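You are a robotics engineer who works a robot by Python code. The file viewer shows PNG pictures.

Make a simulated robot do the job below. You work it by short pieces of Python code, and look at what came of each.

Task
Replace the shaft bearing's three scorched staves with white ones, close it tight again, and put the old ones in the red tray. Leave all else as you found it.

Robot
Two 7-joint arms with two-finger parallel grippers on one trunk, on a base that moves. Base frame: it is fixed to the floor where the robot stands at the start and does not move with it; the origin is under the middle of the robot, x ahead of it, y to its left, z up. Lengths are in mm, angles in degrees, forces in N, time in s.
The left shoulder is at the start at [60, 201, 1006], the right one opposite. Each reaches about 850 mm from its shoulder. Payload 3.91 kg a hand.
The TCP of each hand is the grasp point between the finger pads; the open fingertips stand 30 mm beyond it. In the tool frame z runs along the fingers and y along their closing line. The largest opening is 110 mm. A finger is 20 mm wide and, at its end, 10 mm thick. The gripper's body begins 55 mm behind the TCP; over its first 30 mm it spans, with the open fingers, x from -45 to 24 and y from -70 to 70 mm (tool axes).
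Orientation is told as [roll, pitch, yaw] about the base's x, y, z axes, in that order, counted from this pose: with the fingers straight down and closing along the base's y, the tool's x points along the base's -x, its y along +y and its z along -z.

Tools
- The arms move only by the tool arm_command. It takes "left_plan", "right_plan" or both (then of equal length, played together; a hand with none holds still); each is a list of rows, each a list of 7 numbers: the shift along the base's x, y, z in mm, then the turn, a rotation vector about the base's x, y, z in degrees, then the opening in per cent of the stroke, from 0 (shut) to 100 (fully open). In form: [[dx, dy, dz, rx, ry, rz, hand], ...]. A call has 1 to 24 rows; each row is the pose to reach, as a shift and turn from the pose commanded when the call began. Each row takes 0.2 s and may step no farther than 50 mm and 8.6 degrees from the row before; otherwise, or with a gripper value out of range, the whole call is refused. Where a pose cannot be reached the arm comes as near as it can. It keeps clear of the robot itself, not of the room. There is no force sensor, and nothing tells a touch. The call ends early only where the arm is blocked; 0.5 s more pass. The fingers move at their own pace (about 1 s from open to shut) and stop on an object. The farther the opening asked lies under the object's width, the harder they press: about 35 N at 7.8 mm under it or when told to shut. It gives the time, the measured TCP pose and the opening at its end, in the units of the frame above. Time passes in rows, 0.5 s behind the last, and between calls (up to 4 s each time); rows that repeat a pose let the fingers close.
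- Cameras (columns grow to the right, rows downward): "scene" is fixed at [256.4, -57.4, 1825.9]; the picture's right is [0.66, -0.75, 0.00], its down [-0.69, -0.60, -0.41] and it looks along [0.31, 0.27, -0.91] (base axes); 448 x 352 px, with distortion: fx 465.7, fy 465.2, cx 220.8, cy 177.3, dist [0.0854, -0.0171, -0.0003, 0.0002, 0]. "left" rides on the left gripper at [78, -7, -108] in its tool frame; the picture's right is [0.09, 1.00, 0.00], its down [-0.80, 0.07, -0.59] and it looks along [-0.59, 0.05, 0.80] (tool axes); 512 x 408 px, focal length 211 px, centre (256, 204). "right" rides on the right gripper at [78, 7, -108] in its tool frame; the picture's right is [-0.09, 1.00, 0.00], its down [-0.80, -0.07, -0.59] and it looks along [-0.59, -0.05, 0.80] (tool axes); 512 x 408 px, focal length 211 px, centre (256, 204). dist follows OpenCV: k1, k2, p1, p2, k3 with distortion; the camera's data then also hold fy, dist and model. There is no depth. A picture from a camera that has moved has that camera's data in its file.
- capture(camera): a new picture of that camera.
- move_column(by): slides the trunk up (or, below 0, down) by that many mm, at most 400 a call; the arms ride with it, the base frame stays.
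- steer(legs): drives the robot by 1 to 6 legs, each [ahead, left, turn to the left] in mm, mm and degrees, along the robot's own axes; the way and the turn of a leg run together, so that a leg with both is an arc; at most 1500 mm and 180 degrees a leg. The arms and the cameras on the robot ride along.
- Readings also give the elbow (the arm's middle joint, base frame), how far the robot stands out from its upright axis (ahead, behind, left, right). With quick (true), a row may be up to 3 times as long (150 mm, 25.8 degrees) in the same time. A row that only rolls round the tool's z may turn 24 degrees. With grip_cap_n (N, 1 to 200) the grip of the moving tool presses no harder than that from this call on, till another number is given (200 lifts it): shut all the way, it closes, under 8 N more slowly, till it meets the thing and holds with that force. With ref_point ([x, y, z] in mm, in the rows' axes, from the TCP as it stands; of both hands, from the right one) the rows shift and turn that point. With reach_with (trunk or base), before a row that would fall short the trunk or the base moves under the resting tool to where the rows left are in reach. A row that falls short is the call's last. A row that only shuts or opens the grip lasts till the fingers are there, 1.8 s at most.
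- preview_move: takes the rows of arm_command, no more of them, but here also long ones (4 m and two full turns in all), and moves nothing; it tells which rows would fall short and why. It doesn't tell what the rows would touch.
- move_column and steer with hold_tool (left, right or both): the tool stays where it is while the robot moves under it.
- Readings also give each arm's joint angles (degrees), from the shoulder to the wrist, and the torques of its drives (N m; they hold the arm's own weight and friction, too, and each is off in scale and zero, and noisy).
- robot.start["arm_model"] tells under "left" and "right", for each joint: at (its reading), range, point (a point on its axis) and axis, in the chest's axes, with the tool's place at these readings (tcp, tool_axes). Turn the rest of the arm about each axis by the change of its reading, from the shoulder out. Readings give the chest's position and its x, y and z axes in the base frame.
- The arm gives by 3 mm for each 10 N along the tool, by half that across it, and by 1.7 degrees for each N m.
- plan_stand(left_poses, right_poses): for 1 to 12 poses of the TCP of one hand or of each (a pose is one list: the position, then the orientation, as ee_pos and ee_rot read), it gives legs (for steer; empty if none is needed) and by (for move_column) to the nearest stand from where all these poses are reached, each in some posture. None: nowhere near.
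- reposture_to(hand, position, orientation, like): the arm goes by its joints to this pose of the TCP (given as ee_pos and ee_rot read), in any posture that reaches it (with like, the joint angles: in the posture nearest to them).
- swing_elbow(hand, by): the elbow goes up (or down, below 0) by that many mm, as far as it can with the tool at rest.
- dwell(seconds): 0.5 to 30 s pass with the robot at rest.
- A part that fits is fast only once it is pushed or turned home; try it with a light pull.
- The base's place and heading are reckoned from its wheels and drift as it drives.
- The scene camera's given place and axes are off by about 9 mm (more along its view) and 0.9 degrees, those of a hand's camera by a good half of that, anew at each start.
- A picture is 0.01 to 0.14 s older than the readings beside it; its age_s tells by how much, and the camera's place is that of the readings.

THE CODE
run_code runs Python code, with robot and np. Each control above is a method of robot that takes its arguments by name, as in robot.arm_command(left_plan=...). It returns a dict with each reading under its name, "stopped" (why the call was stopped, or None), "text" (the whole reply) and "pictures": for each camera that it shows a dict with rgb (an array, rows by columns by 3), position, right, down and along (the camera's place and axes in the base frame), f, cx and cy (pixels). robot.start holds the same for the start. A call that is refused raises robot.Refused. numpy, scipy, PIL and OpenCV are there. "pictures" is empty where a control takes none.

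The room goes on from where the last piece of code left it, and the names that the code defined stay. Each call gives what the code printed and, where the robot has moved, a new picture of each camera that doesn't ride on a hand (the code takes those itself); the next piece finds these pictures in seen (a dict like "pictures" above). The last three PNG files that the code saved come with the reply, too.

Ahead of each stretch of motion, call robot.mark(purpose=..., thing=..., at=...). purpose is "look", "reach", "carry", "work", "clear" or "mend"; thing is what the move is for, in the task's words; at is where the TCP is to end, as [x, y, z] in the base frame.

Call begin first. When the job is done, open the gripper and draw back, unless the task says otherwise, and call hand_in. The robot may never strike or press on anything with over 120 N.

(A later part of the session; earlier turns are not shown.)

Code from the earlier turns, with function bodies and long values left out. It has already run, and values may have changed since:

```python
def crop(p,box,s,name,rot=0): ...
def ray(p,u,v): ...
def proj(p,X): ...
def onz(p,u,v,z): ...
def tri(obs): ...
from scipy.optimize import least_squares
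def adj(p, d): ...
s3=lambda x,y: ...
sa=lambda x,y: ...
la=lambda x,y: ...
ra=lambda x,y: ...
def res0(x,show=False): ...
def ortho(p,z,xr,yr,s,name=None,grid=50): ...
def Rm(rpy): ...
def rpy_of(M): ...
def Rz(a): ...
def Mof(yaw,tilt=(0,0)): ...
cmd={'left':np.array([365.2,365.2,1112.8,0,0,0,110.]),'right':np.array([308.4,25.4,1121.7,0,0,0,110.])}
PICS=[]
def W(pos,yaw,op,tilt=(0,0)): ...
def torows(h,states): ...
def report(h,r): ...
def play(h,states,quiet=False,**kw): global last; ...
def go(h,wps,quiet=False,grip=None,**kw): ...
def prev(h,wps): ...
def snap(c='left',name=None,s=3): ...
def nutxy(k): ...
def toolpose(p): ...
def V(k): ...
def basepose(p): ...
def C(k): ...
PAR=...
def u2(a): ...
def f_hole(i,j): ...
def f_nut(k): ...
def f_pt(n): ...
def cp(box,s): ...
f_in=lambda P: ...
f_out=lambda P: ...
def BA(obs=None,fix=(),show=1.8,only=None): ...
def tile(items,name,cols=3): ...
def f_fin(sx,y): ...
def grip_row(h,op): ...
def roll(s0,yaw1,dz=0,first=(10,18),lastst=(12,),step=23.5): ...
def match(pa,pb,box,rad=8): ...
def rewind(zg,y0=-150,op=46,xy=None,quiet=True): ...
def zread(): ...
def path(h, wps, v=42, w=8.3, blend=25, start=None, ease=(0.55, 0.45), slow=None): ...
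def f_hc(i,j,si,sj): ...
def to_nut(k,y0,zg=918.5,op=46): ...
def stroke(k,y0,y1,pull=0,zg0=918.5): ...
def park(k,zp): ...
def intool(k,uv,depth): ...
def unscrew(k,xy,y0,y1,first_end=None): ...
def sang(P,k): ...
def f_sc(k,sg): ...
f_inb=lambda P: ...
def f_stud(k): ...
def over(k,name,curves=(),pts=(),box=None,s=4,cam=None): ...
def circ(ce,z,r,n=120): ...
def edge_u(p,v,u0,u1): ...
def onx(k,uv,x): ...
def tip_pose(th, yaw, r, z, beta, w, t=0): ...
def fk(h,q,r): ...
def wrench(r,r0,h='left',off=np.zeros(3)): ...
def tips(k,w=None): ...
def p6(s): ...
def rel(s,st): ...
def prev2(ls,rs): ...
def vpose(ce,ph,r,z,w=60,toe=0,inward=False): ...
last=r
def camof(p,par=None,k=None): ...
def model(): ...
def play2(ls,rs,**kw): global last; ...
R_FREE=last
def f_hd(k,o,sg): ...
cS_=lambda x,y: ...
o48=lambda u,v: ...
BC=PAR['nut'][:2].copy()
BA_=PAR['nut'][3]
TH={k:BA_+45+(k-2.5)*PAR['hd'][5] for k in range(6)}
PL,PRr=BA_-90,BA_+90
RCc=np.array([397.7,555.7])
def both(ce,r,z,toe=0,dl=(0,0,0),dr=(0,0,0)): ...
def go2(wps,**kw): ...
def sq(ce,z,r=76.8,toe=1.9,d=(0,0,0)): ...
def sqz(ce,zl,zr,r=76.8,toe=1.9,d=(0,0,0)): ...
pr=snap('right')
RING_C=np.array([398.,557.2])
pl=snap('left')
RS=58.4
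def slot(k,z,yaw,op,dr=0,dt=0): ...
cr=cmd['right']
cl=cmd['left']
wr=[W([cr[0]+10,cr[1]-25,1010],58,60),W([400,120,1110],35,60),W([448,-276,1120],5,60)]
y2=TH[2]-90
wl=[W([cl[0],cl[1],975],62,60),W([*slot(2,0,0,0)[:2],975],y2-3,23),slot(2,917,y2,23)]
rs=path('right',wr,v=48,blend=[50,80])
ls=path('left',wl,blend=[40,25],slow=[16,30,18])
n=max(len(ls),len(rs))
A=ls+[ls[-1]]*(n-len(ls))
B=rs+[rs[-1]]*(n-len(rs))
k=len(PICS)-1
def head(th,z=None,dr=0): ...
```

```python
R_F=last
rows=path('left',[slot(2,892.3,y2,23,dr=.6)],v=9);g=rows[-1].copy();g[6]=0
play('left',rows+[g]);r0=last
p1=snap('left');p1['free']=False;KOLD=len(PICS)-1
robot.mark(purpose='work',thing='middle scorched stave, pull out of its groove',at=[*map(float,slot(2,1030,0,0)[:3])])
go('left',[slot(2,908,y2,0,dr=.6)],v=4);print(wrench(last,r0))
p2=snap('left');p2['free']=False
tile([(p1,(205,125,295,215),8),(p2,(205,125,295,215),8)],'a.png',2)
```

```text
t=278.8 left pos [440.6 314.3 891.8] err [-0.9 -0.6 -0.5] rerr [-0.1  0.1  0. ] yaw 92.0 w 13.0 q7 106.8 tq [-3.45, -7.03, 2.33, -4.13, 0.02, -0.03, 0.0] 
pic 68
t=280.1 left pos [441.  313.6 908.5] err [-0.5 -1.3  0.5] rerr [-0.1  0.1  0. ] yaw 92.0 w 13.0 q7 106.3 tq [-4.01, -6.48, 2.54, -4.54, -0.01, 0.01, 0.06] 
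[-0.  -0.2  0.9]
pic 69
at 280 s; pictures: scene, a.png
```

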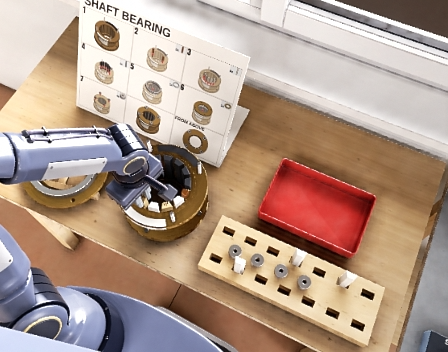

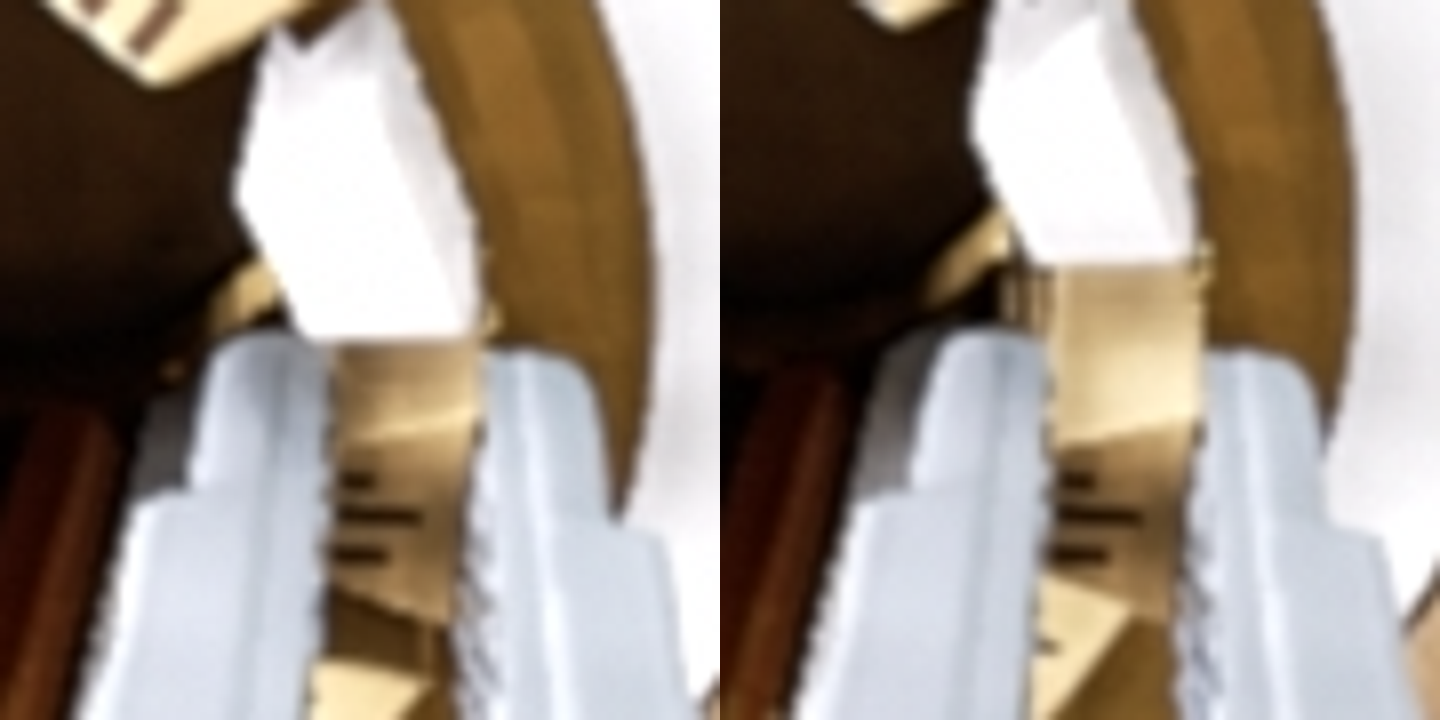

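```python
go('left',[slot(2,1015,y2,0,dr=.2)],v=22)
p=snap('left','a.png');k=len(PICS)-1
over(k,'b.png',model(),box=(205,80,305,200),s=12);print(C(k)['t'])
```

```text
t=281.9 left pos [ 441.5  314.5 1013.9] err [-0.4 -0.4 -1.1] rerr [-0.1 -0.  -0.1] yaw 92.0 w 13.0 q7 104.7 tq [-2.73, -4.62, 2.55, -5.21, 0.02, -0.09, 0.01] 
pic 70
[ 441.5  314.7 1014.3]
at 282 s; pictures: scene, a.png, b.png
```

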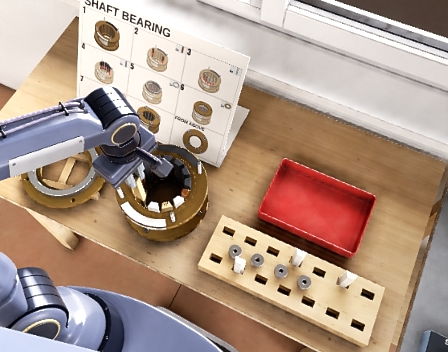

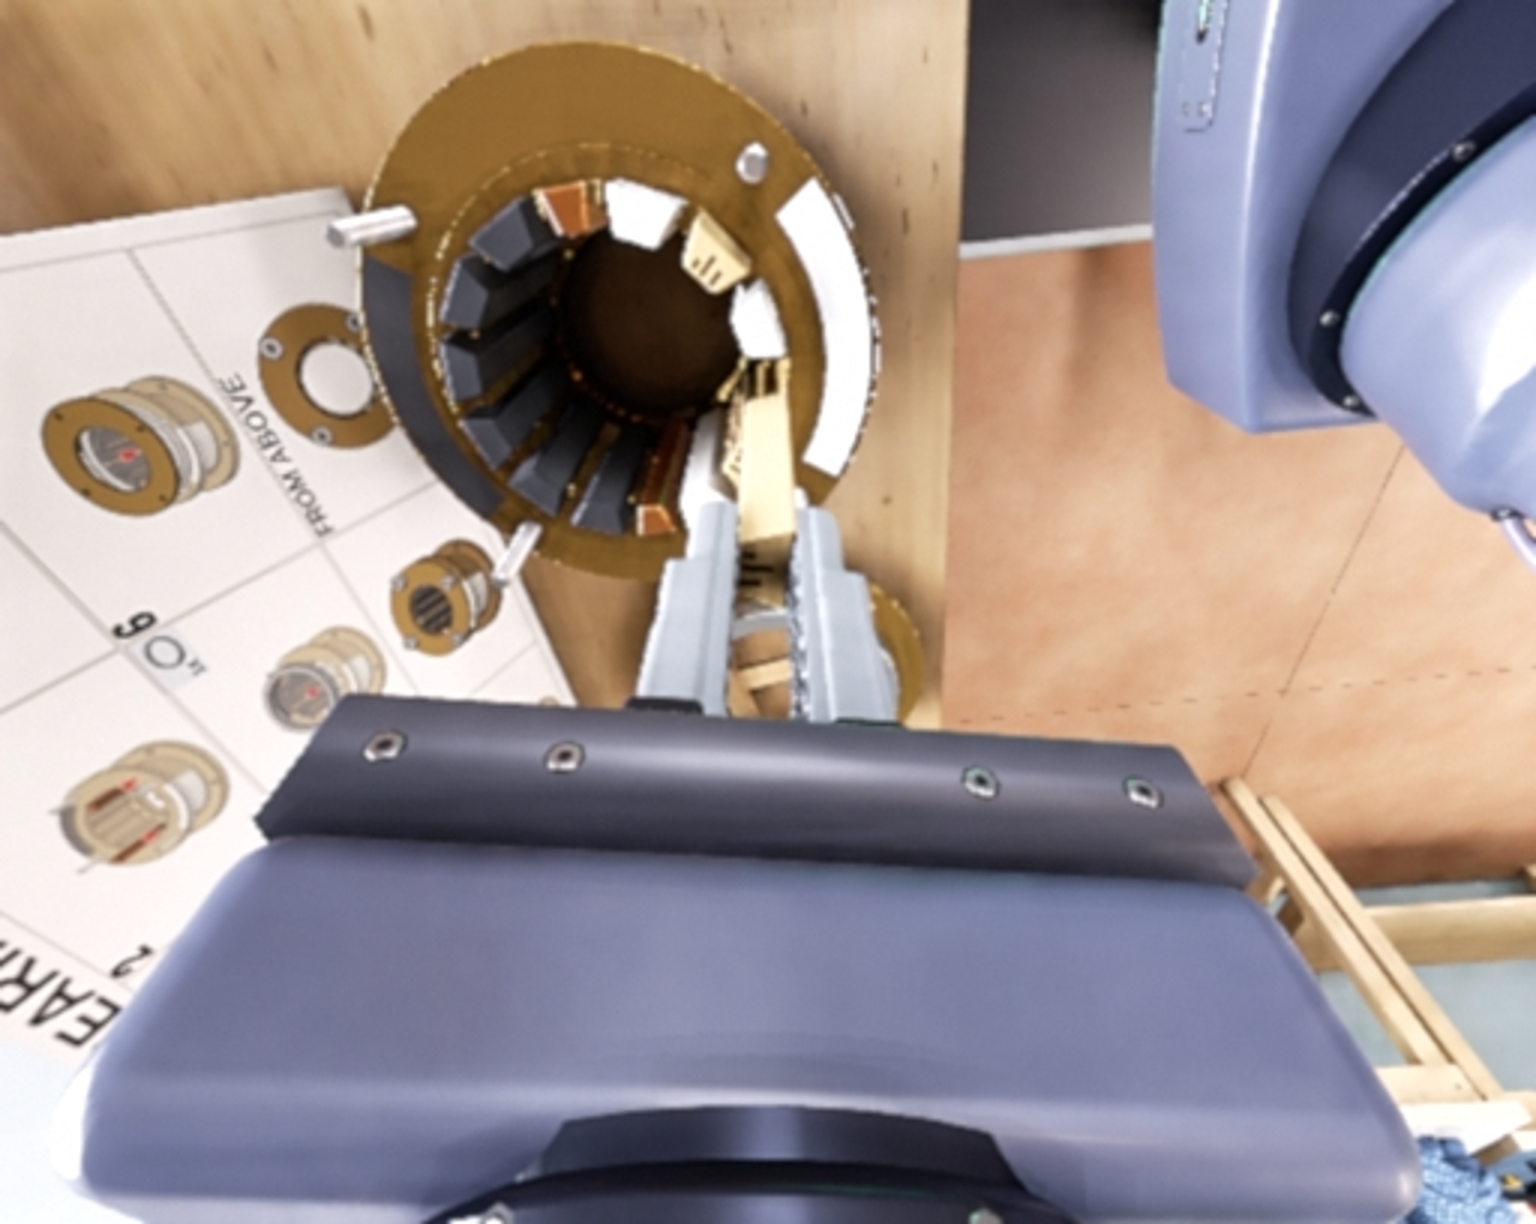

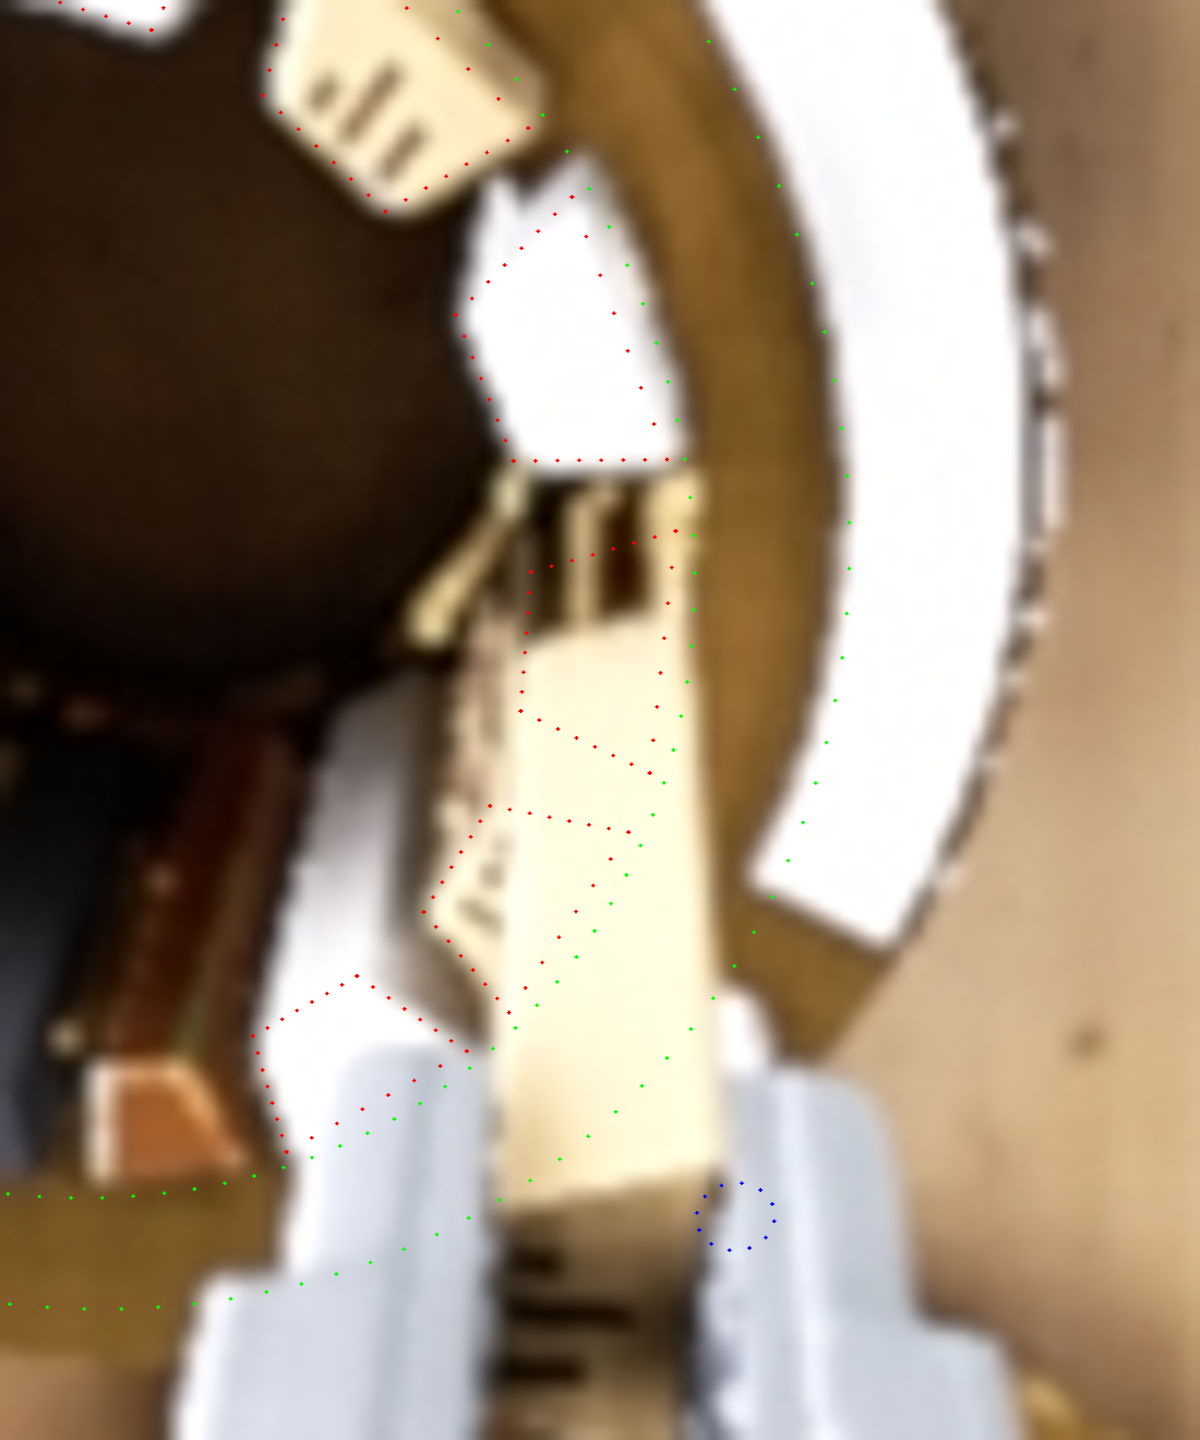

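```python
c70=cp((205,80),12)
print('foot',onx(70,c70(528,642),6.9),onx(70,c70(665,610),12),'head',onx(70,c70(497,1215),6.9),onx(70,c70(720,1165),12))
cS=C('S');rim=[onz(cS,*s3(*q),794) for q in [(852,476),(1130,590),(1062,760),(776,640)]];print(rim,tri([(cS,*s3(1062,760)),(C(0),530/8,105+858/8)]))
TC=np.mean(rim,0);ET=u2(-74.4);NT=u2(15.6);print(TC)
def tray_pose(lat,yaw,up=0,op=0,beta=55,along=70,Lf=114.5):
    tilt=beta*np.array([ET[1],-ET[0]]);M=Mof(yaw,tilt)
    foot=np.r_[TC[:2],760.5+12*np.sin(np.radians(beta))+up]+lat*NT+along*ET
    return W(foot-M@[0,0,Lf],yaw,op,tilt)
def via(pos,yaw,beta,op=0): return W(pos,yaw,op,beta*np.array([ET[1],-ET[0]]))
wl=[via([470,292,1040],95,8),via([620,140,965],103,42),tray_pose(25,105.6,35),tray_pose(25,105.6)]
print(wl[-1]);rows=path('left',wl,blend=[30,70,20],slow=[30,42,42,12]);print(len(rows));prev('left',rows)
for lat,yw_ in ((-10,-74.4),(-45,105.6)):
    s=tray_pose(lat,yw_);print(s,s[:3]-205*Mof(s[3],s[4:6])[:,2])
```

```text
foot [  6.9  -7.2 115.8] [ 12.    4.7 112.4] head [ 6.9 -6.4 15.2] [12.   6.2 14.2]
[array([765.4, 161.9, 794. ]), array([829. , -65.6, 794. ]), array([ 678.6, -103.1,  794. ]), array([612. , 118.5, 794. ])] (array([ 677.8, -102.6,  797.9]), [array([ 0.1, -0.3]), array([-0.2, -0.3])])
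[721.2  27.9 794. ]
[738.9  57.6 836.  105.6 -53.  -14.8   0. ]
15
every row is in reach
[705.2  48.2 836.  -74.4 -53.  -14.8   0. ] [660.1 209.9 953.6]
[671.5  38.7 836.  105.6 -53.  -14.8   0. ] [626.3 200.5 953.6]
at 282 s; pictures: scene
```

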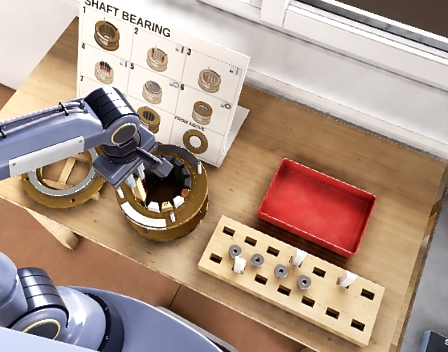

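```python
robot.mark(purpose='carry',thing='middle scorched stave, into the red tray',at=[*map(float,wl[-1][:3])])
play('left',rows)
p1=snap('left');p1['free']=False
robot.mark(purpose='clear',thing='middle scorched stave',at=[*map(float,wl[-1][:3])])
play('left',[grip_row('left',26)])
p2=snap('left')
tile([(p1,(130,40,380,240),3),(p2,(130,40,380,240),3)],'a.png',2)
```

```text
t=285.2 left pos [738.6  55.5 838. ] err [-0.3 -2.1  2. ] rerr [-0.3  0.2  0.1] yaw 105.6 w 13.0 q7 80.6 tq [-6.11, -17.03, 4.03, -3.32, 0.21, -0.08, -0.03] 
pic 71
t=286.2 left pos [738.1  56.5 836.9] err [-0.8 -1.1  0.9] rerr [ 0.   0.2 -0.2] yaw 105.6 w 25.8 q7 80.5 tq [-7.74, -19.06, 4.82, -4.12, 0.63, 0.15, 0.05] 
pic 72
at 286 s; pictures: scene, a.png
```

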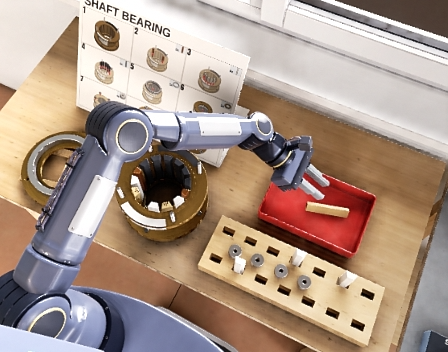

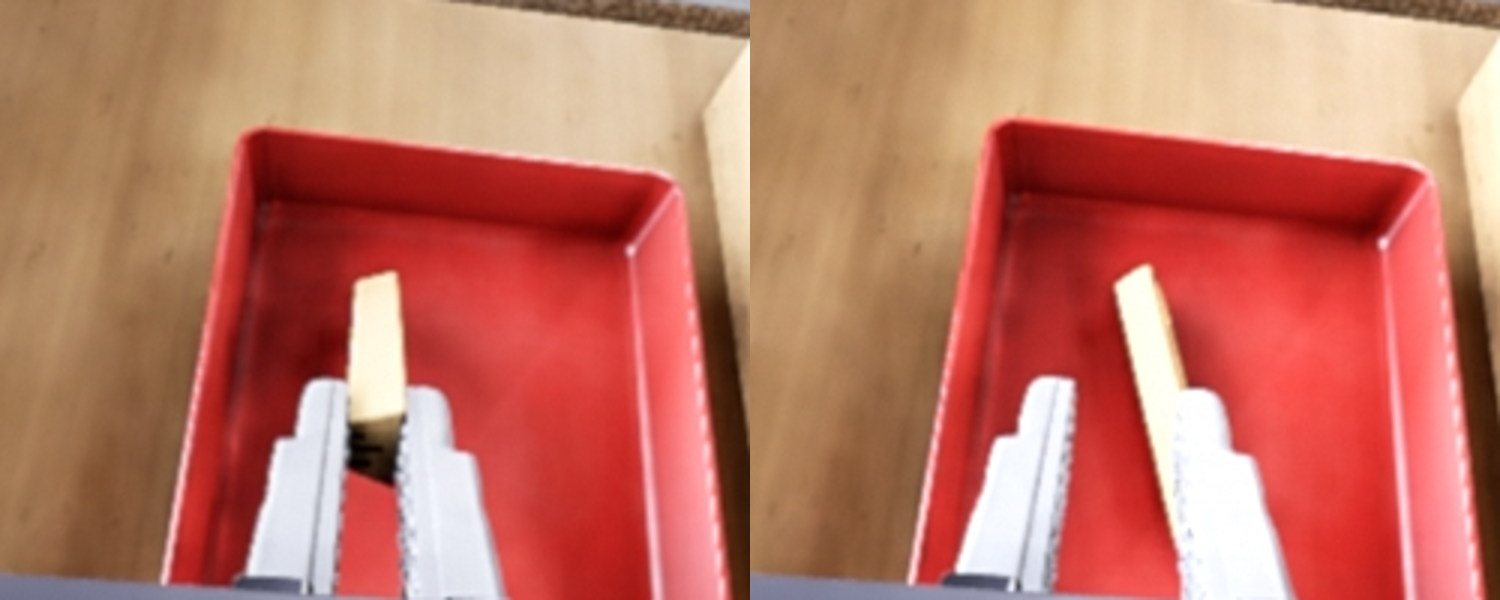

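```python
YR=PAR['rack'][3]+90
def rackp(i,j,z,yaw,op,d=(0,0)): return W(np.r_[f_hole(i,j)(PAR)[:2]+d,z],yaw,op)
c=cmd['left']
wl=[via([c[0]-20,c[1]-5,900],YR,42,26),via([615,-100,945],YR,6,26),rackp(1,5,905,YR,26)]
rows=path('left',wl,blend=[35,25],slow=[35,42,16]);print(len(rows));prev('left',rows)
robot.mark(purpose='reach',thing='white stave in the rack',at=[*map(float,rackp(1,5,881,0,0)[:3])])
play('left',rows)
p=snap('left','a.png');k=len(PICS)-1
def rhead(i,j,z=865,d=(0,0)):
    h=PAR['hd'];er,et=u2(PAR['rack'][3]),u2(PAR['rack'][3]+90);ce=np.r_[f_hole(i,j)(PAR)[:2]+d,z];m=(h[0]+h[1])/2
    q=[ce+(r-m)*er+t*et for r,t in ((h[0],-h[2]),(h[0],h[2]),(h[1],h[3]),(h[1],-h[3]),(h[0],-h[2]))]
    return np.concatenate([np.linspace(a,b,8) for a,b in zip(q[:-1],q[1:])])
def rmodel(): return model()+[(rhead(*ij),(255,0,0)) for ij in ((1,5),(1,3),(0,1))]
over(k,'b.png',rmodel(),box=(205,90,335,210),s=11);print(C(k)['t'])
```

```text
11
every row is in reach
t=289.3 left pos [ 605.9 -124.8  904.3] err [-0.1 -2.2 -0.7] rerr [0.  0.2 0.1] yaw 105.7 w 25.8 q7 144.3 tq [-4.77, -20.46, 0.09, -5.73, 0.01, -0.1, -0.01] 
pic 73
[ 606.  -123.6  904.7]
at 289 s; pictures: scene, a.png, b.png
```

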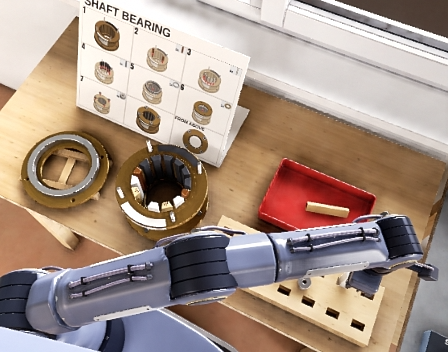

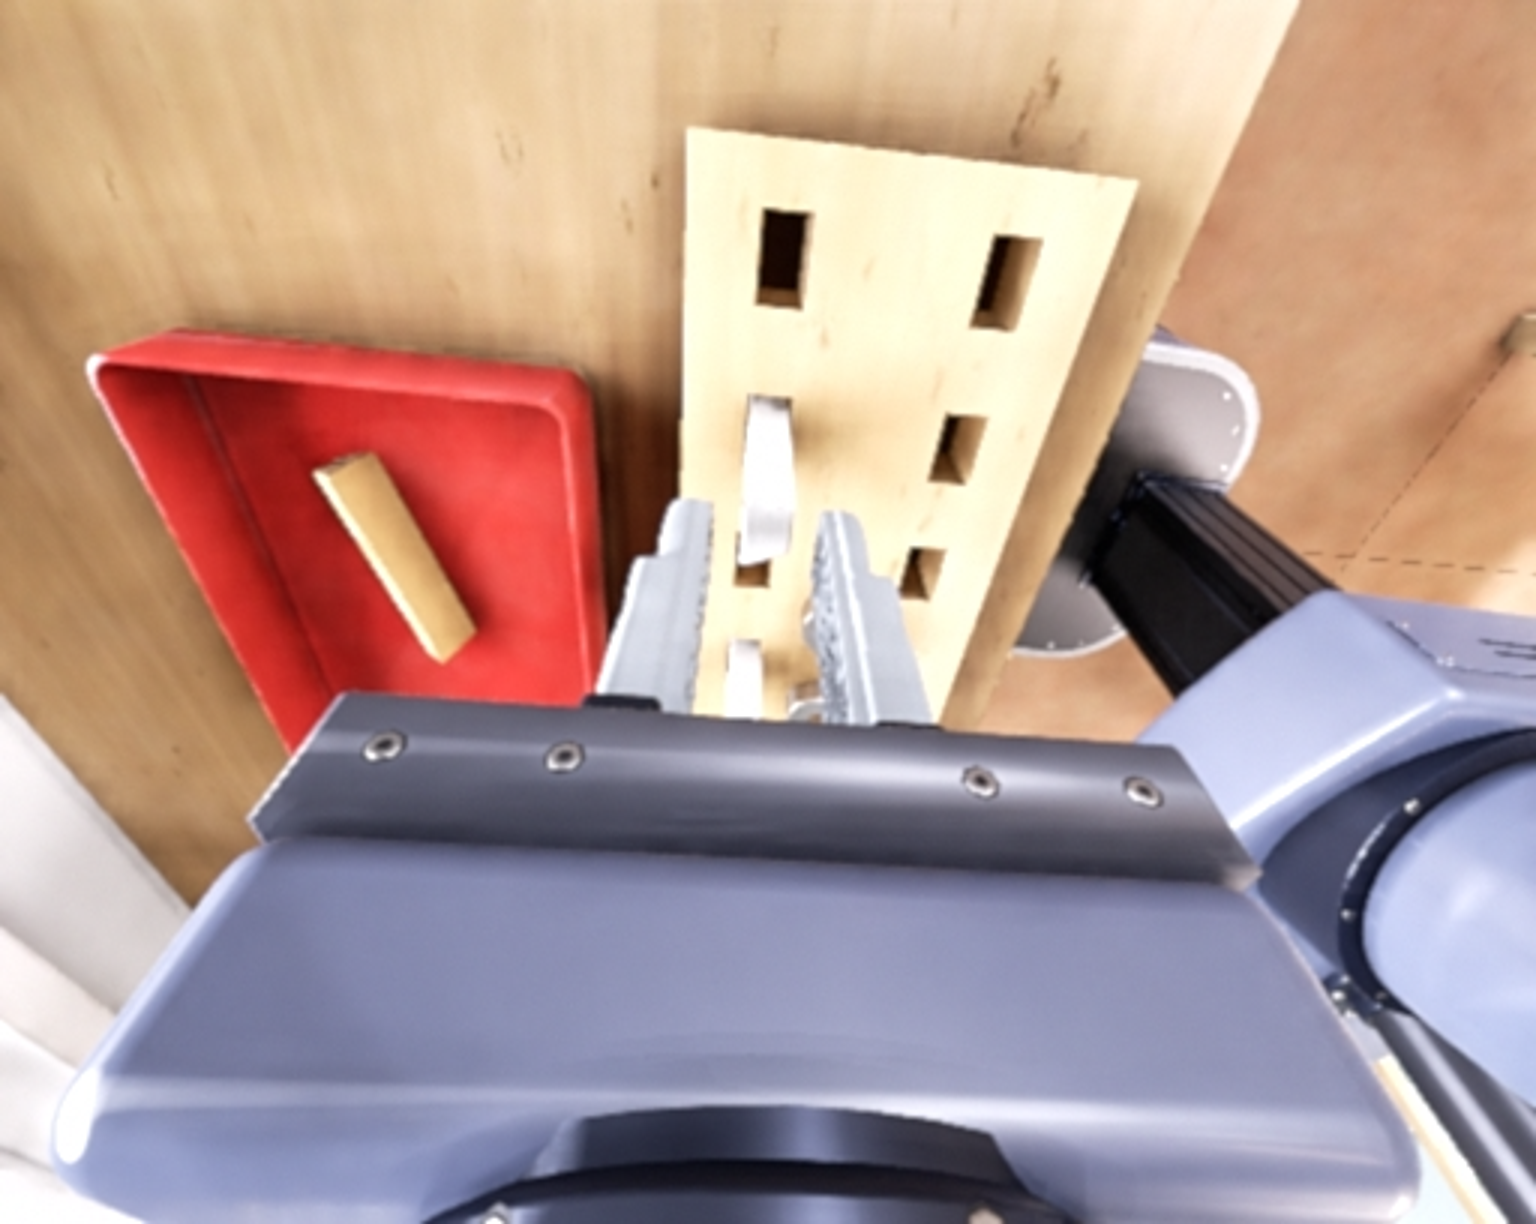

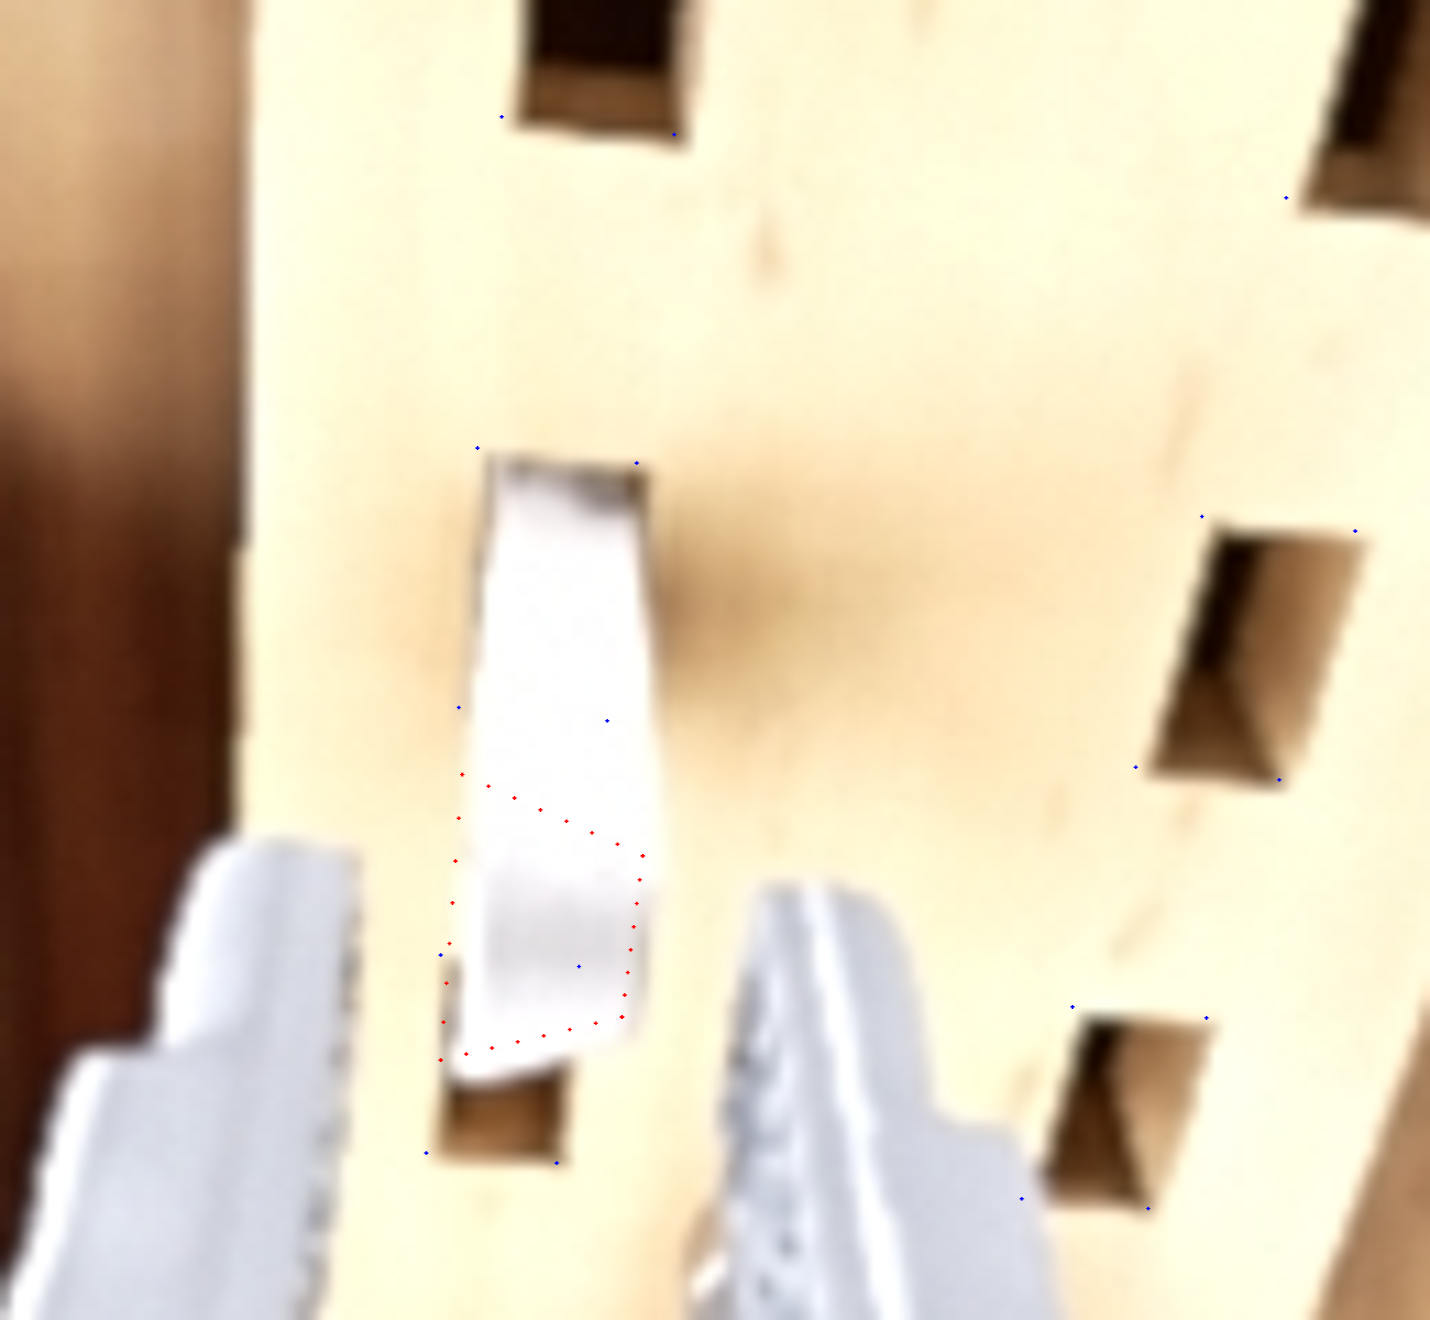

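```python
c73=cp((205,90),11);c=C(73)
for z in (865,867):
    a=onz(c,*c73(457,1083),z);b=onz(c,*c73(636,1033),z);er,et=u2(PAR['rack'][3]),u2(PAR['rack'][3]+90)
    ce=((a-6.8*er-12*et)+(b+6.8*er-6.9*et))/2;print(z,ce,ce-f_hole(1,5)(PAR))
h=[onz(c,*c73(*q),796.9) for q in [(513,127),(688,148),(1213,525),(1367,540),(1148,775),(1302,790)]]
print([h[0]-f_hc(1,6,1,-1)(PAR),h[1]-f_hc(1,6,-1,-1)(PAR),h[2]-f_hc(0,5,1,1)(PAR),h[4]-f_hc(0,5,1,-1)(PAR)])
d=np.array([-1.3,0.9])
rows=path('left',[rackp(1,5,881,YR,26,d)],v=9);g=rows[-1].copy();g[6]=0
play('left',rows+[g])
p1=snap('left');p1['free']=False
robot.mark(purpose='carry',thing='white stave, into the middle groove',at=[*map(float,slot(2,891,0,0)[:3])])
y2b=TH[2]+90-360
s2=slot(2,1008,y2b,0)
wl=[rackp(1,5,985,YR,0,d),W([520,90,1025],10,0),W([452,290,1035],y2b+8,0),s2]
rows=path('left',wl,w=8.5,blend=[22,90,20],slow=[22,45,45,14]);print(len(rows));prev('left',rows[1::2]+[rows[-1]])
crop(p1,(205,100,305,215),10,'a.png')
```

```text
865 [ 604.2 -121.3  865. ] [-1.8  1.3 68.1]
867 [ 604.6 -122.5  867. ] [-1.3  0.1 70.1]
[array([-1.3,  0.4,  0. ]), array([-1.6,  0.6,  0. ]), array([-1.5,  0.4,  0. ]), array([-1.7,  0.3,  0. ])]
t=291.2 left pos [ 605.4 -122.2  880. ] err [ 0.7 -0.5 -1. ] rerr [0.1 0.3 0.1] yaw 105.7 w 12.5 q7 144.1 tq [-4.78, -20.16, 0.02, -5.91, 0.03, -0.01, 0.02] 
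pic 74
30
every row is in reach
at 291 s; pictures: scene, a.png
```

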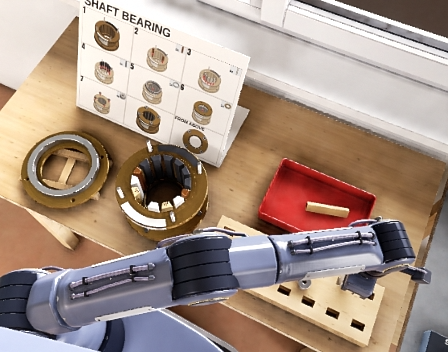

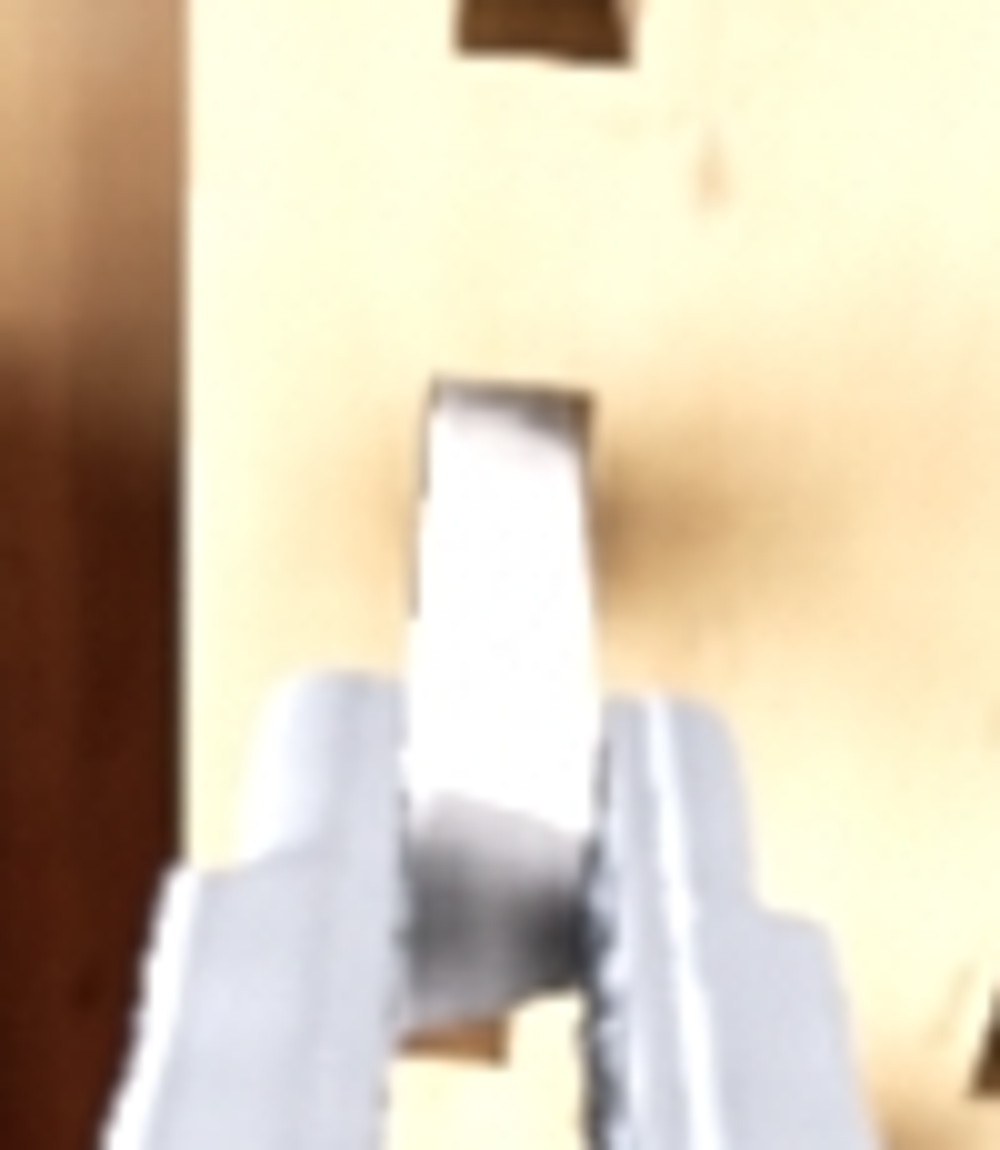

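```python
wl[-1]=slot(2,997,y2b,0)
rows=path('left',wl,w=8.5,blend=[22,90,20],slow=[22,45,45,14])
play('left',rows)
p=snap('left','a.png');k=len(PICS)-1
over(k,'b.png',[(head(TH[i]),(255,0,0)) for i in (0,1,3,4,5)]+[(head(TH[2],859),(0,160,0))],box=(215,85,305,200),s=12);print(C(k)['t'])
```

```text
t=298.7 left pos [439.9 315.8 998. ] err [-2.2  0.9  1. ] rerr [ 0.  -0.2  0.3] yaw -88.0 w 12.5 q7 -74.2 tq [-2.99, -5.73, 2.72, -5.35, -0.02, 0.03, 0.04] 
pic 75
[440.9 315.8 997.3]
at 299 s; pictures: scene, a.png, b.png
```

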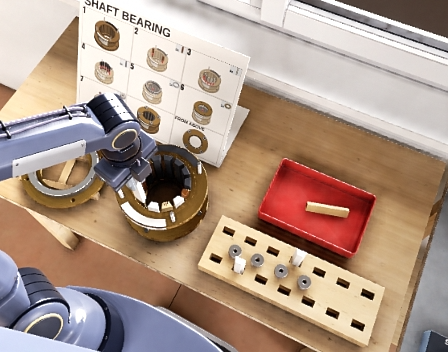

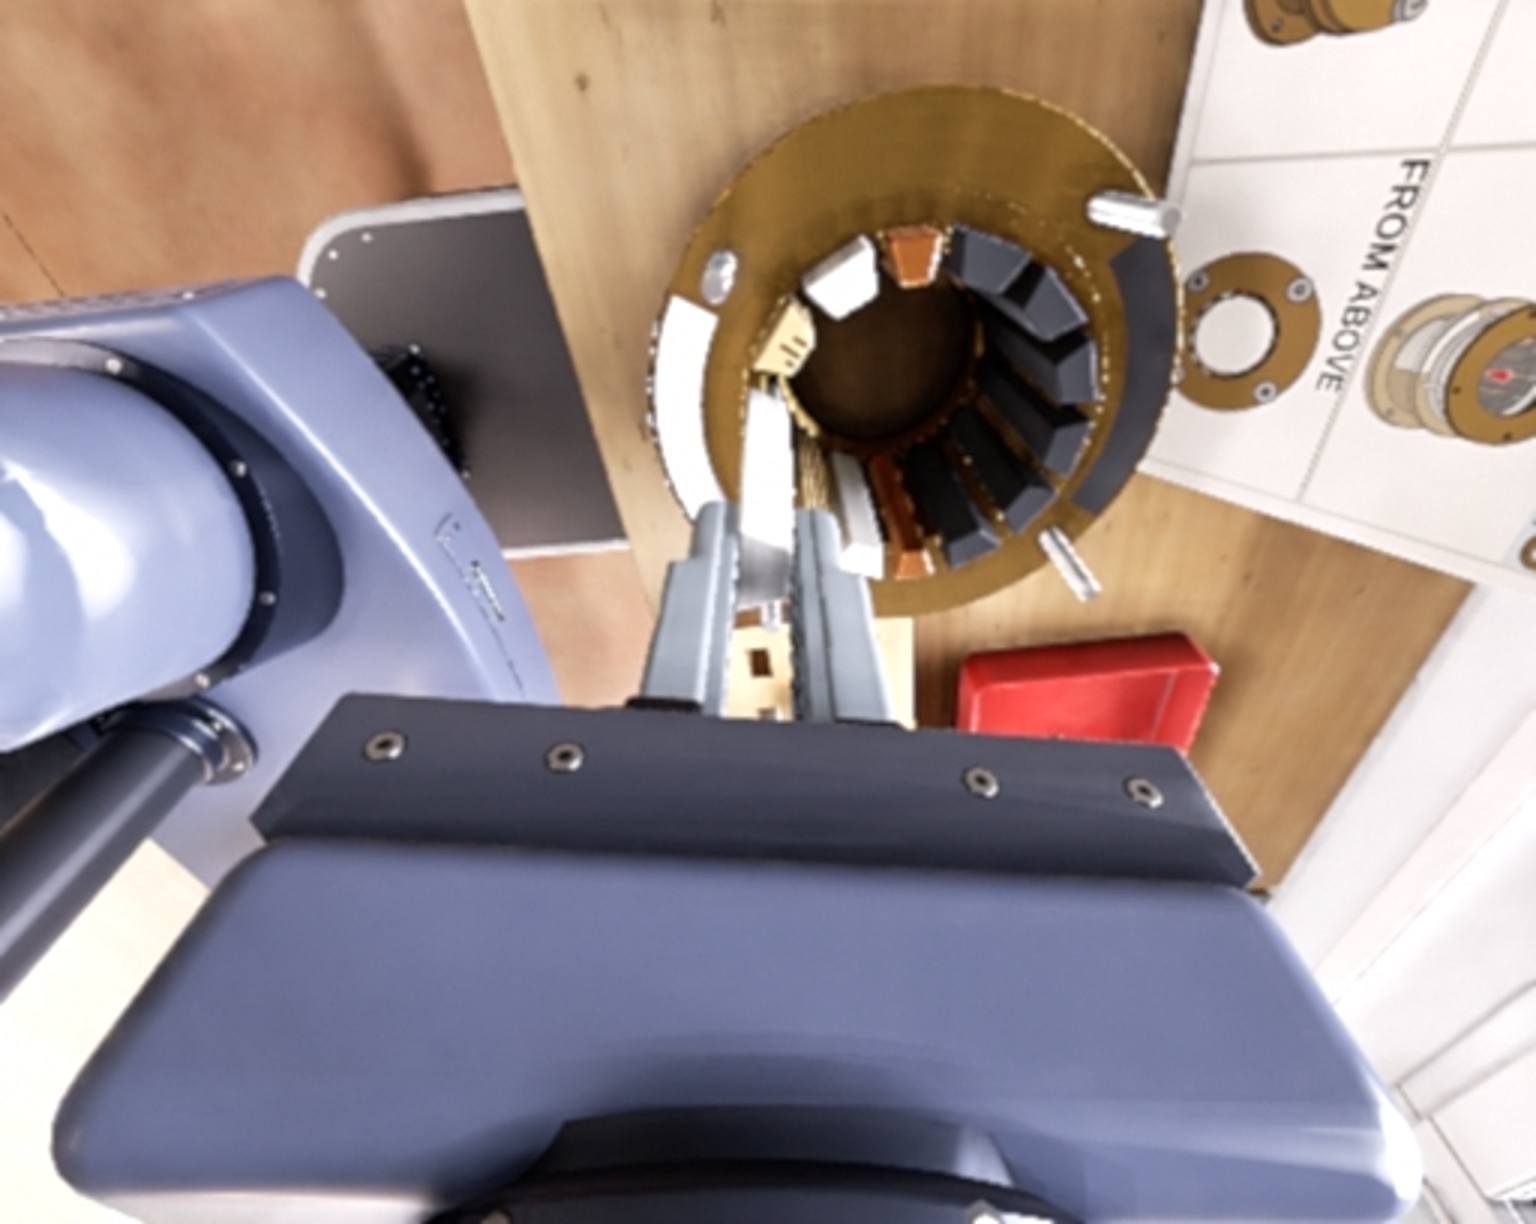

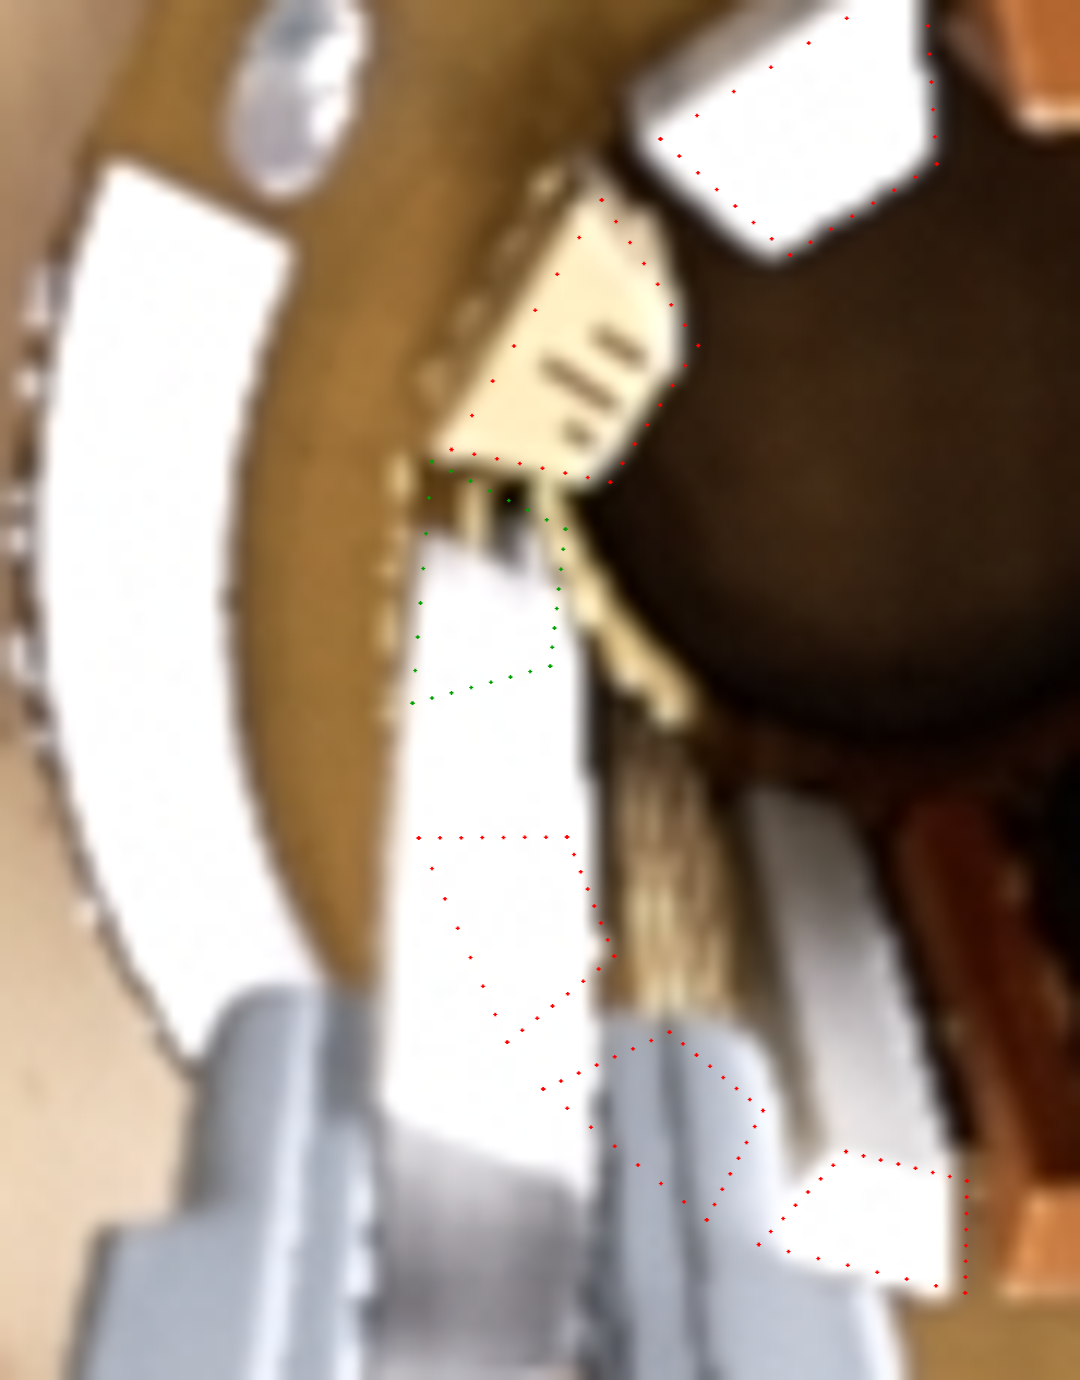

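```python
from scipy.ndimage import map_coordinates
def lin(p): return (p['rgb']/255.).mean(2)
def find_edge(img,uv,n,rad=3.,sign=1):
    s=np.arange(-rad-1,rad+1.01,.25);q=uv[None]+s[:,None]*n[None]
    f=map_coordinates(img,[q[:,1]-.5,q[:,0]-.5],order=3,prefilter=False,mode='nearest');g=-sign*np.gradient(f,s)
    m=np.abs(s)<=rad;i=np.argmax(np.where(m,g,-9));w=np.clip(g[max(i-4,0):i+5],0,None)**2
    return (w@s[max(i-4,0):i+5])/max(w.sum(),1e-9),g[i]
# the white sector on the flange: inner radius, outer radius, half angle
WS=np.array([83.,102.,35.])
def edge_model(heads,WSp=None):
    ws=WS if WSp is None else WSp;E=[];c0=np.r_[BC,859.3];a0=BA_+45
    for a in np.linspace(-ws[2]+3,ws[2]-3,14):
        E+=[(c0+ws[0]*u2(a0+a),-u2(a0+a),'wi'),(c0+ws[1]*u2(a0+a),u2(a0+a),'wo')]
    for sg in(-1,1):
        for r in np.linspace(ws[0]+3,ws[1]-3,7): E.append((c0+r*u2(a0+sg*ws[2]),sg*u2(a0+sg*ws[2]+90),'we'))
    h=PAR['hd']
    for k in heads:
        er,et=u2(TH[k]),u2(TH[k]+90);q=[np.r_[BC,h[4]]+r*er+t*et for r,t in ((h[0],-h[2]),(h[0],h[2]),(h[1],h[3]),(h[1],-h[3]))];ce=np.mean(q,0)
        for a,b in zip(q,q[1:]+q[:1]):
            n=np.cross(b-a,[0,0,1.]);n/=np.linalg.norm(n);n*=np.sign(n@((a+b)/2-ce))
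            for t in (.25,.5,.75): E.append((a+(b-a)*t,n,'h%d'%k))
    return E
def edges(k,heads,d=np.zeros(3),mask=None,rad=2.5,WSp=None,thr=.07):
    c=C(k);img=PICS[k]['rgb'][:,:,2]/255.;out=[]
    for X,n,lab in edge_model(heads,WSp):
        X=X+d
        if lab[0]=='h' and n@(c['position']-X)>0: continue   # only edges that are outlines from here
        uv,u1,u2_=proj(c,[X,X+.1*n,X+.1*np.cross([0,0,1.],n)]);tv=(u2_-uv)/np.linalg.norm(u2_-uv);nn=np.array([tv[1],-tv[0]]);nn*=np.sign(nn@(u1-uv))
        if not(6<uv[0]<506 and 6<uv[1]<228) or (mask is not None and mask(uv)): continue
        e,g=find_edge(img,uv,nn,rad)
        if g>thr: out.append((X-d,uv+e*nn,nn,lab))
    return out
def fingermask(uv): return (uv[1]>160 and 208<uv[0]<302) or (uv[1]>122 and 243<uv[0]<269)
def locate(k,heads,mask=fingermask,draw=None,dz=0.):
    c=C(k);d=np.zeros(3)
    for it in range(3):
        E=edges(k,heads,d,mask,rad=3 if it==0 else 1.8);X=np.array([e[0] for e in E]);U=np.array([e[1] for e in E]);N=np.array([e[2] for e in E])
        f=lambda x:np.r_[((U-proj(c,X+x[:3]))*N).sum(1)-x[3],(x[2]-dz)*.25]
        s=least_squares(f,np.r_[d,0],loss='soft_l1',f_scale=.25);d=s.x[:3]
    r=s.fun[:-1];labs=[e[3] for e in E]
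    print('pic',k,'bearing seen off by',np.round(d,2).tolist(),'bloom',round(s.x[3],2),'n',len(E),'rms',round(float(np.sqrt(np.mean(r**2))),2),{l:round(float(np.median(r[[x==l for x in labs]])),2) for l in sorted(set(labs))})
    return d
for k in (48,67,70):
    c=C(k);E=edges(k,[],rad=4,mask=fingermask)
    for lab in ('wi','wo','we'):
        v=[onz(c,*e[1],859.3)[:2]-BC for e in E if e[3]==lab]
        if v: print(k,lab,np.round([np.hypot(*q) if lab!='we' else (np.degrees(np.arctan2(q[1],q[0]))%360-BA_-45) for q in v],1))
```

```text
48 wi [84.  81.1 83.8 83.7 83.6 83.7 83.6 83.5 83.6 83.7 82.1 82.3 83.3]
48 wo [100.8 100.9 100.9 100.8 100.9 100.8 100.8 100.7 100.8 100.8 100.9 100.9 100.9 100.8]
48 we [-34.6 -34.5 -34.5 -34.5 -34.5 -34.5 -34.4  34.3  34.4  34.4  34.3  34.3  34.3  34.3]
67 wi [83.8 83.7 84.  84.  83.8 83.9 83.8 83.7 83.8]
67 wo [102.  101.8 101.7 101.6 101.8 101.8 101.8 101.8 101.9 101.7 101.6]
67 we [34. 34. 34. 34. 34. 34. 34.]
70 wi [84.  84.  83.8 83.7 83.9 83.9 83.6 83.6 83.6 83.8 83.5 83.7 83.5]
70 wo [102.2 102.  102.2 102.4 101.9 102.1 101.7 101.8 102.  102.1 102.  101.8 101.6 101.6]
70 we [-34.6 -34.6 -34.6 -34.6 -34.6 -34.6  33.8  33.9  33.8  33.8  33.8  33.7  33.7]
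at 299 s; pictures: none, as the robot has not moved
```

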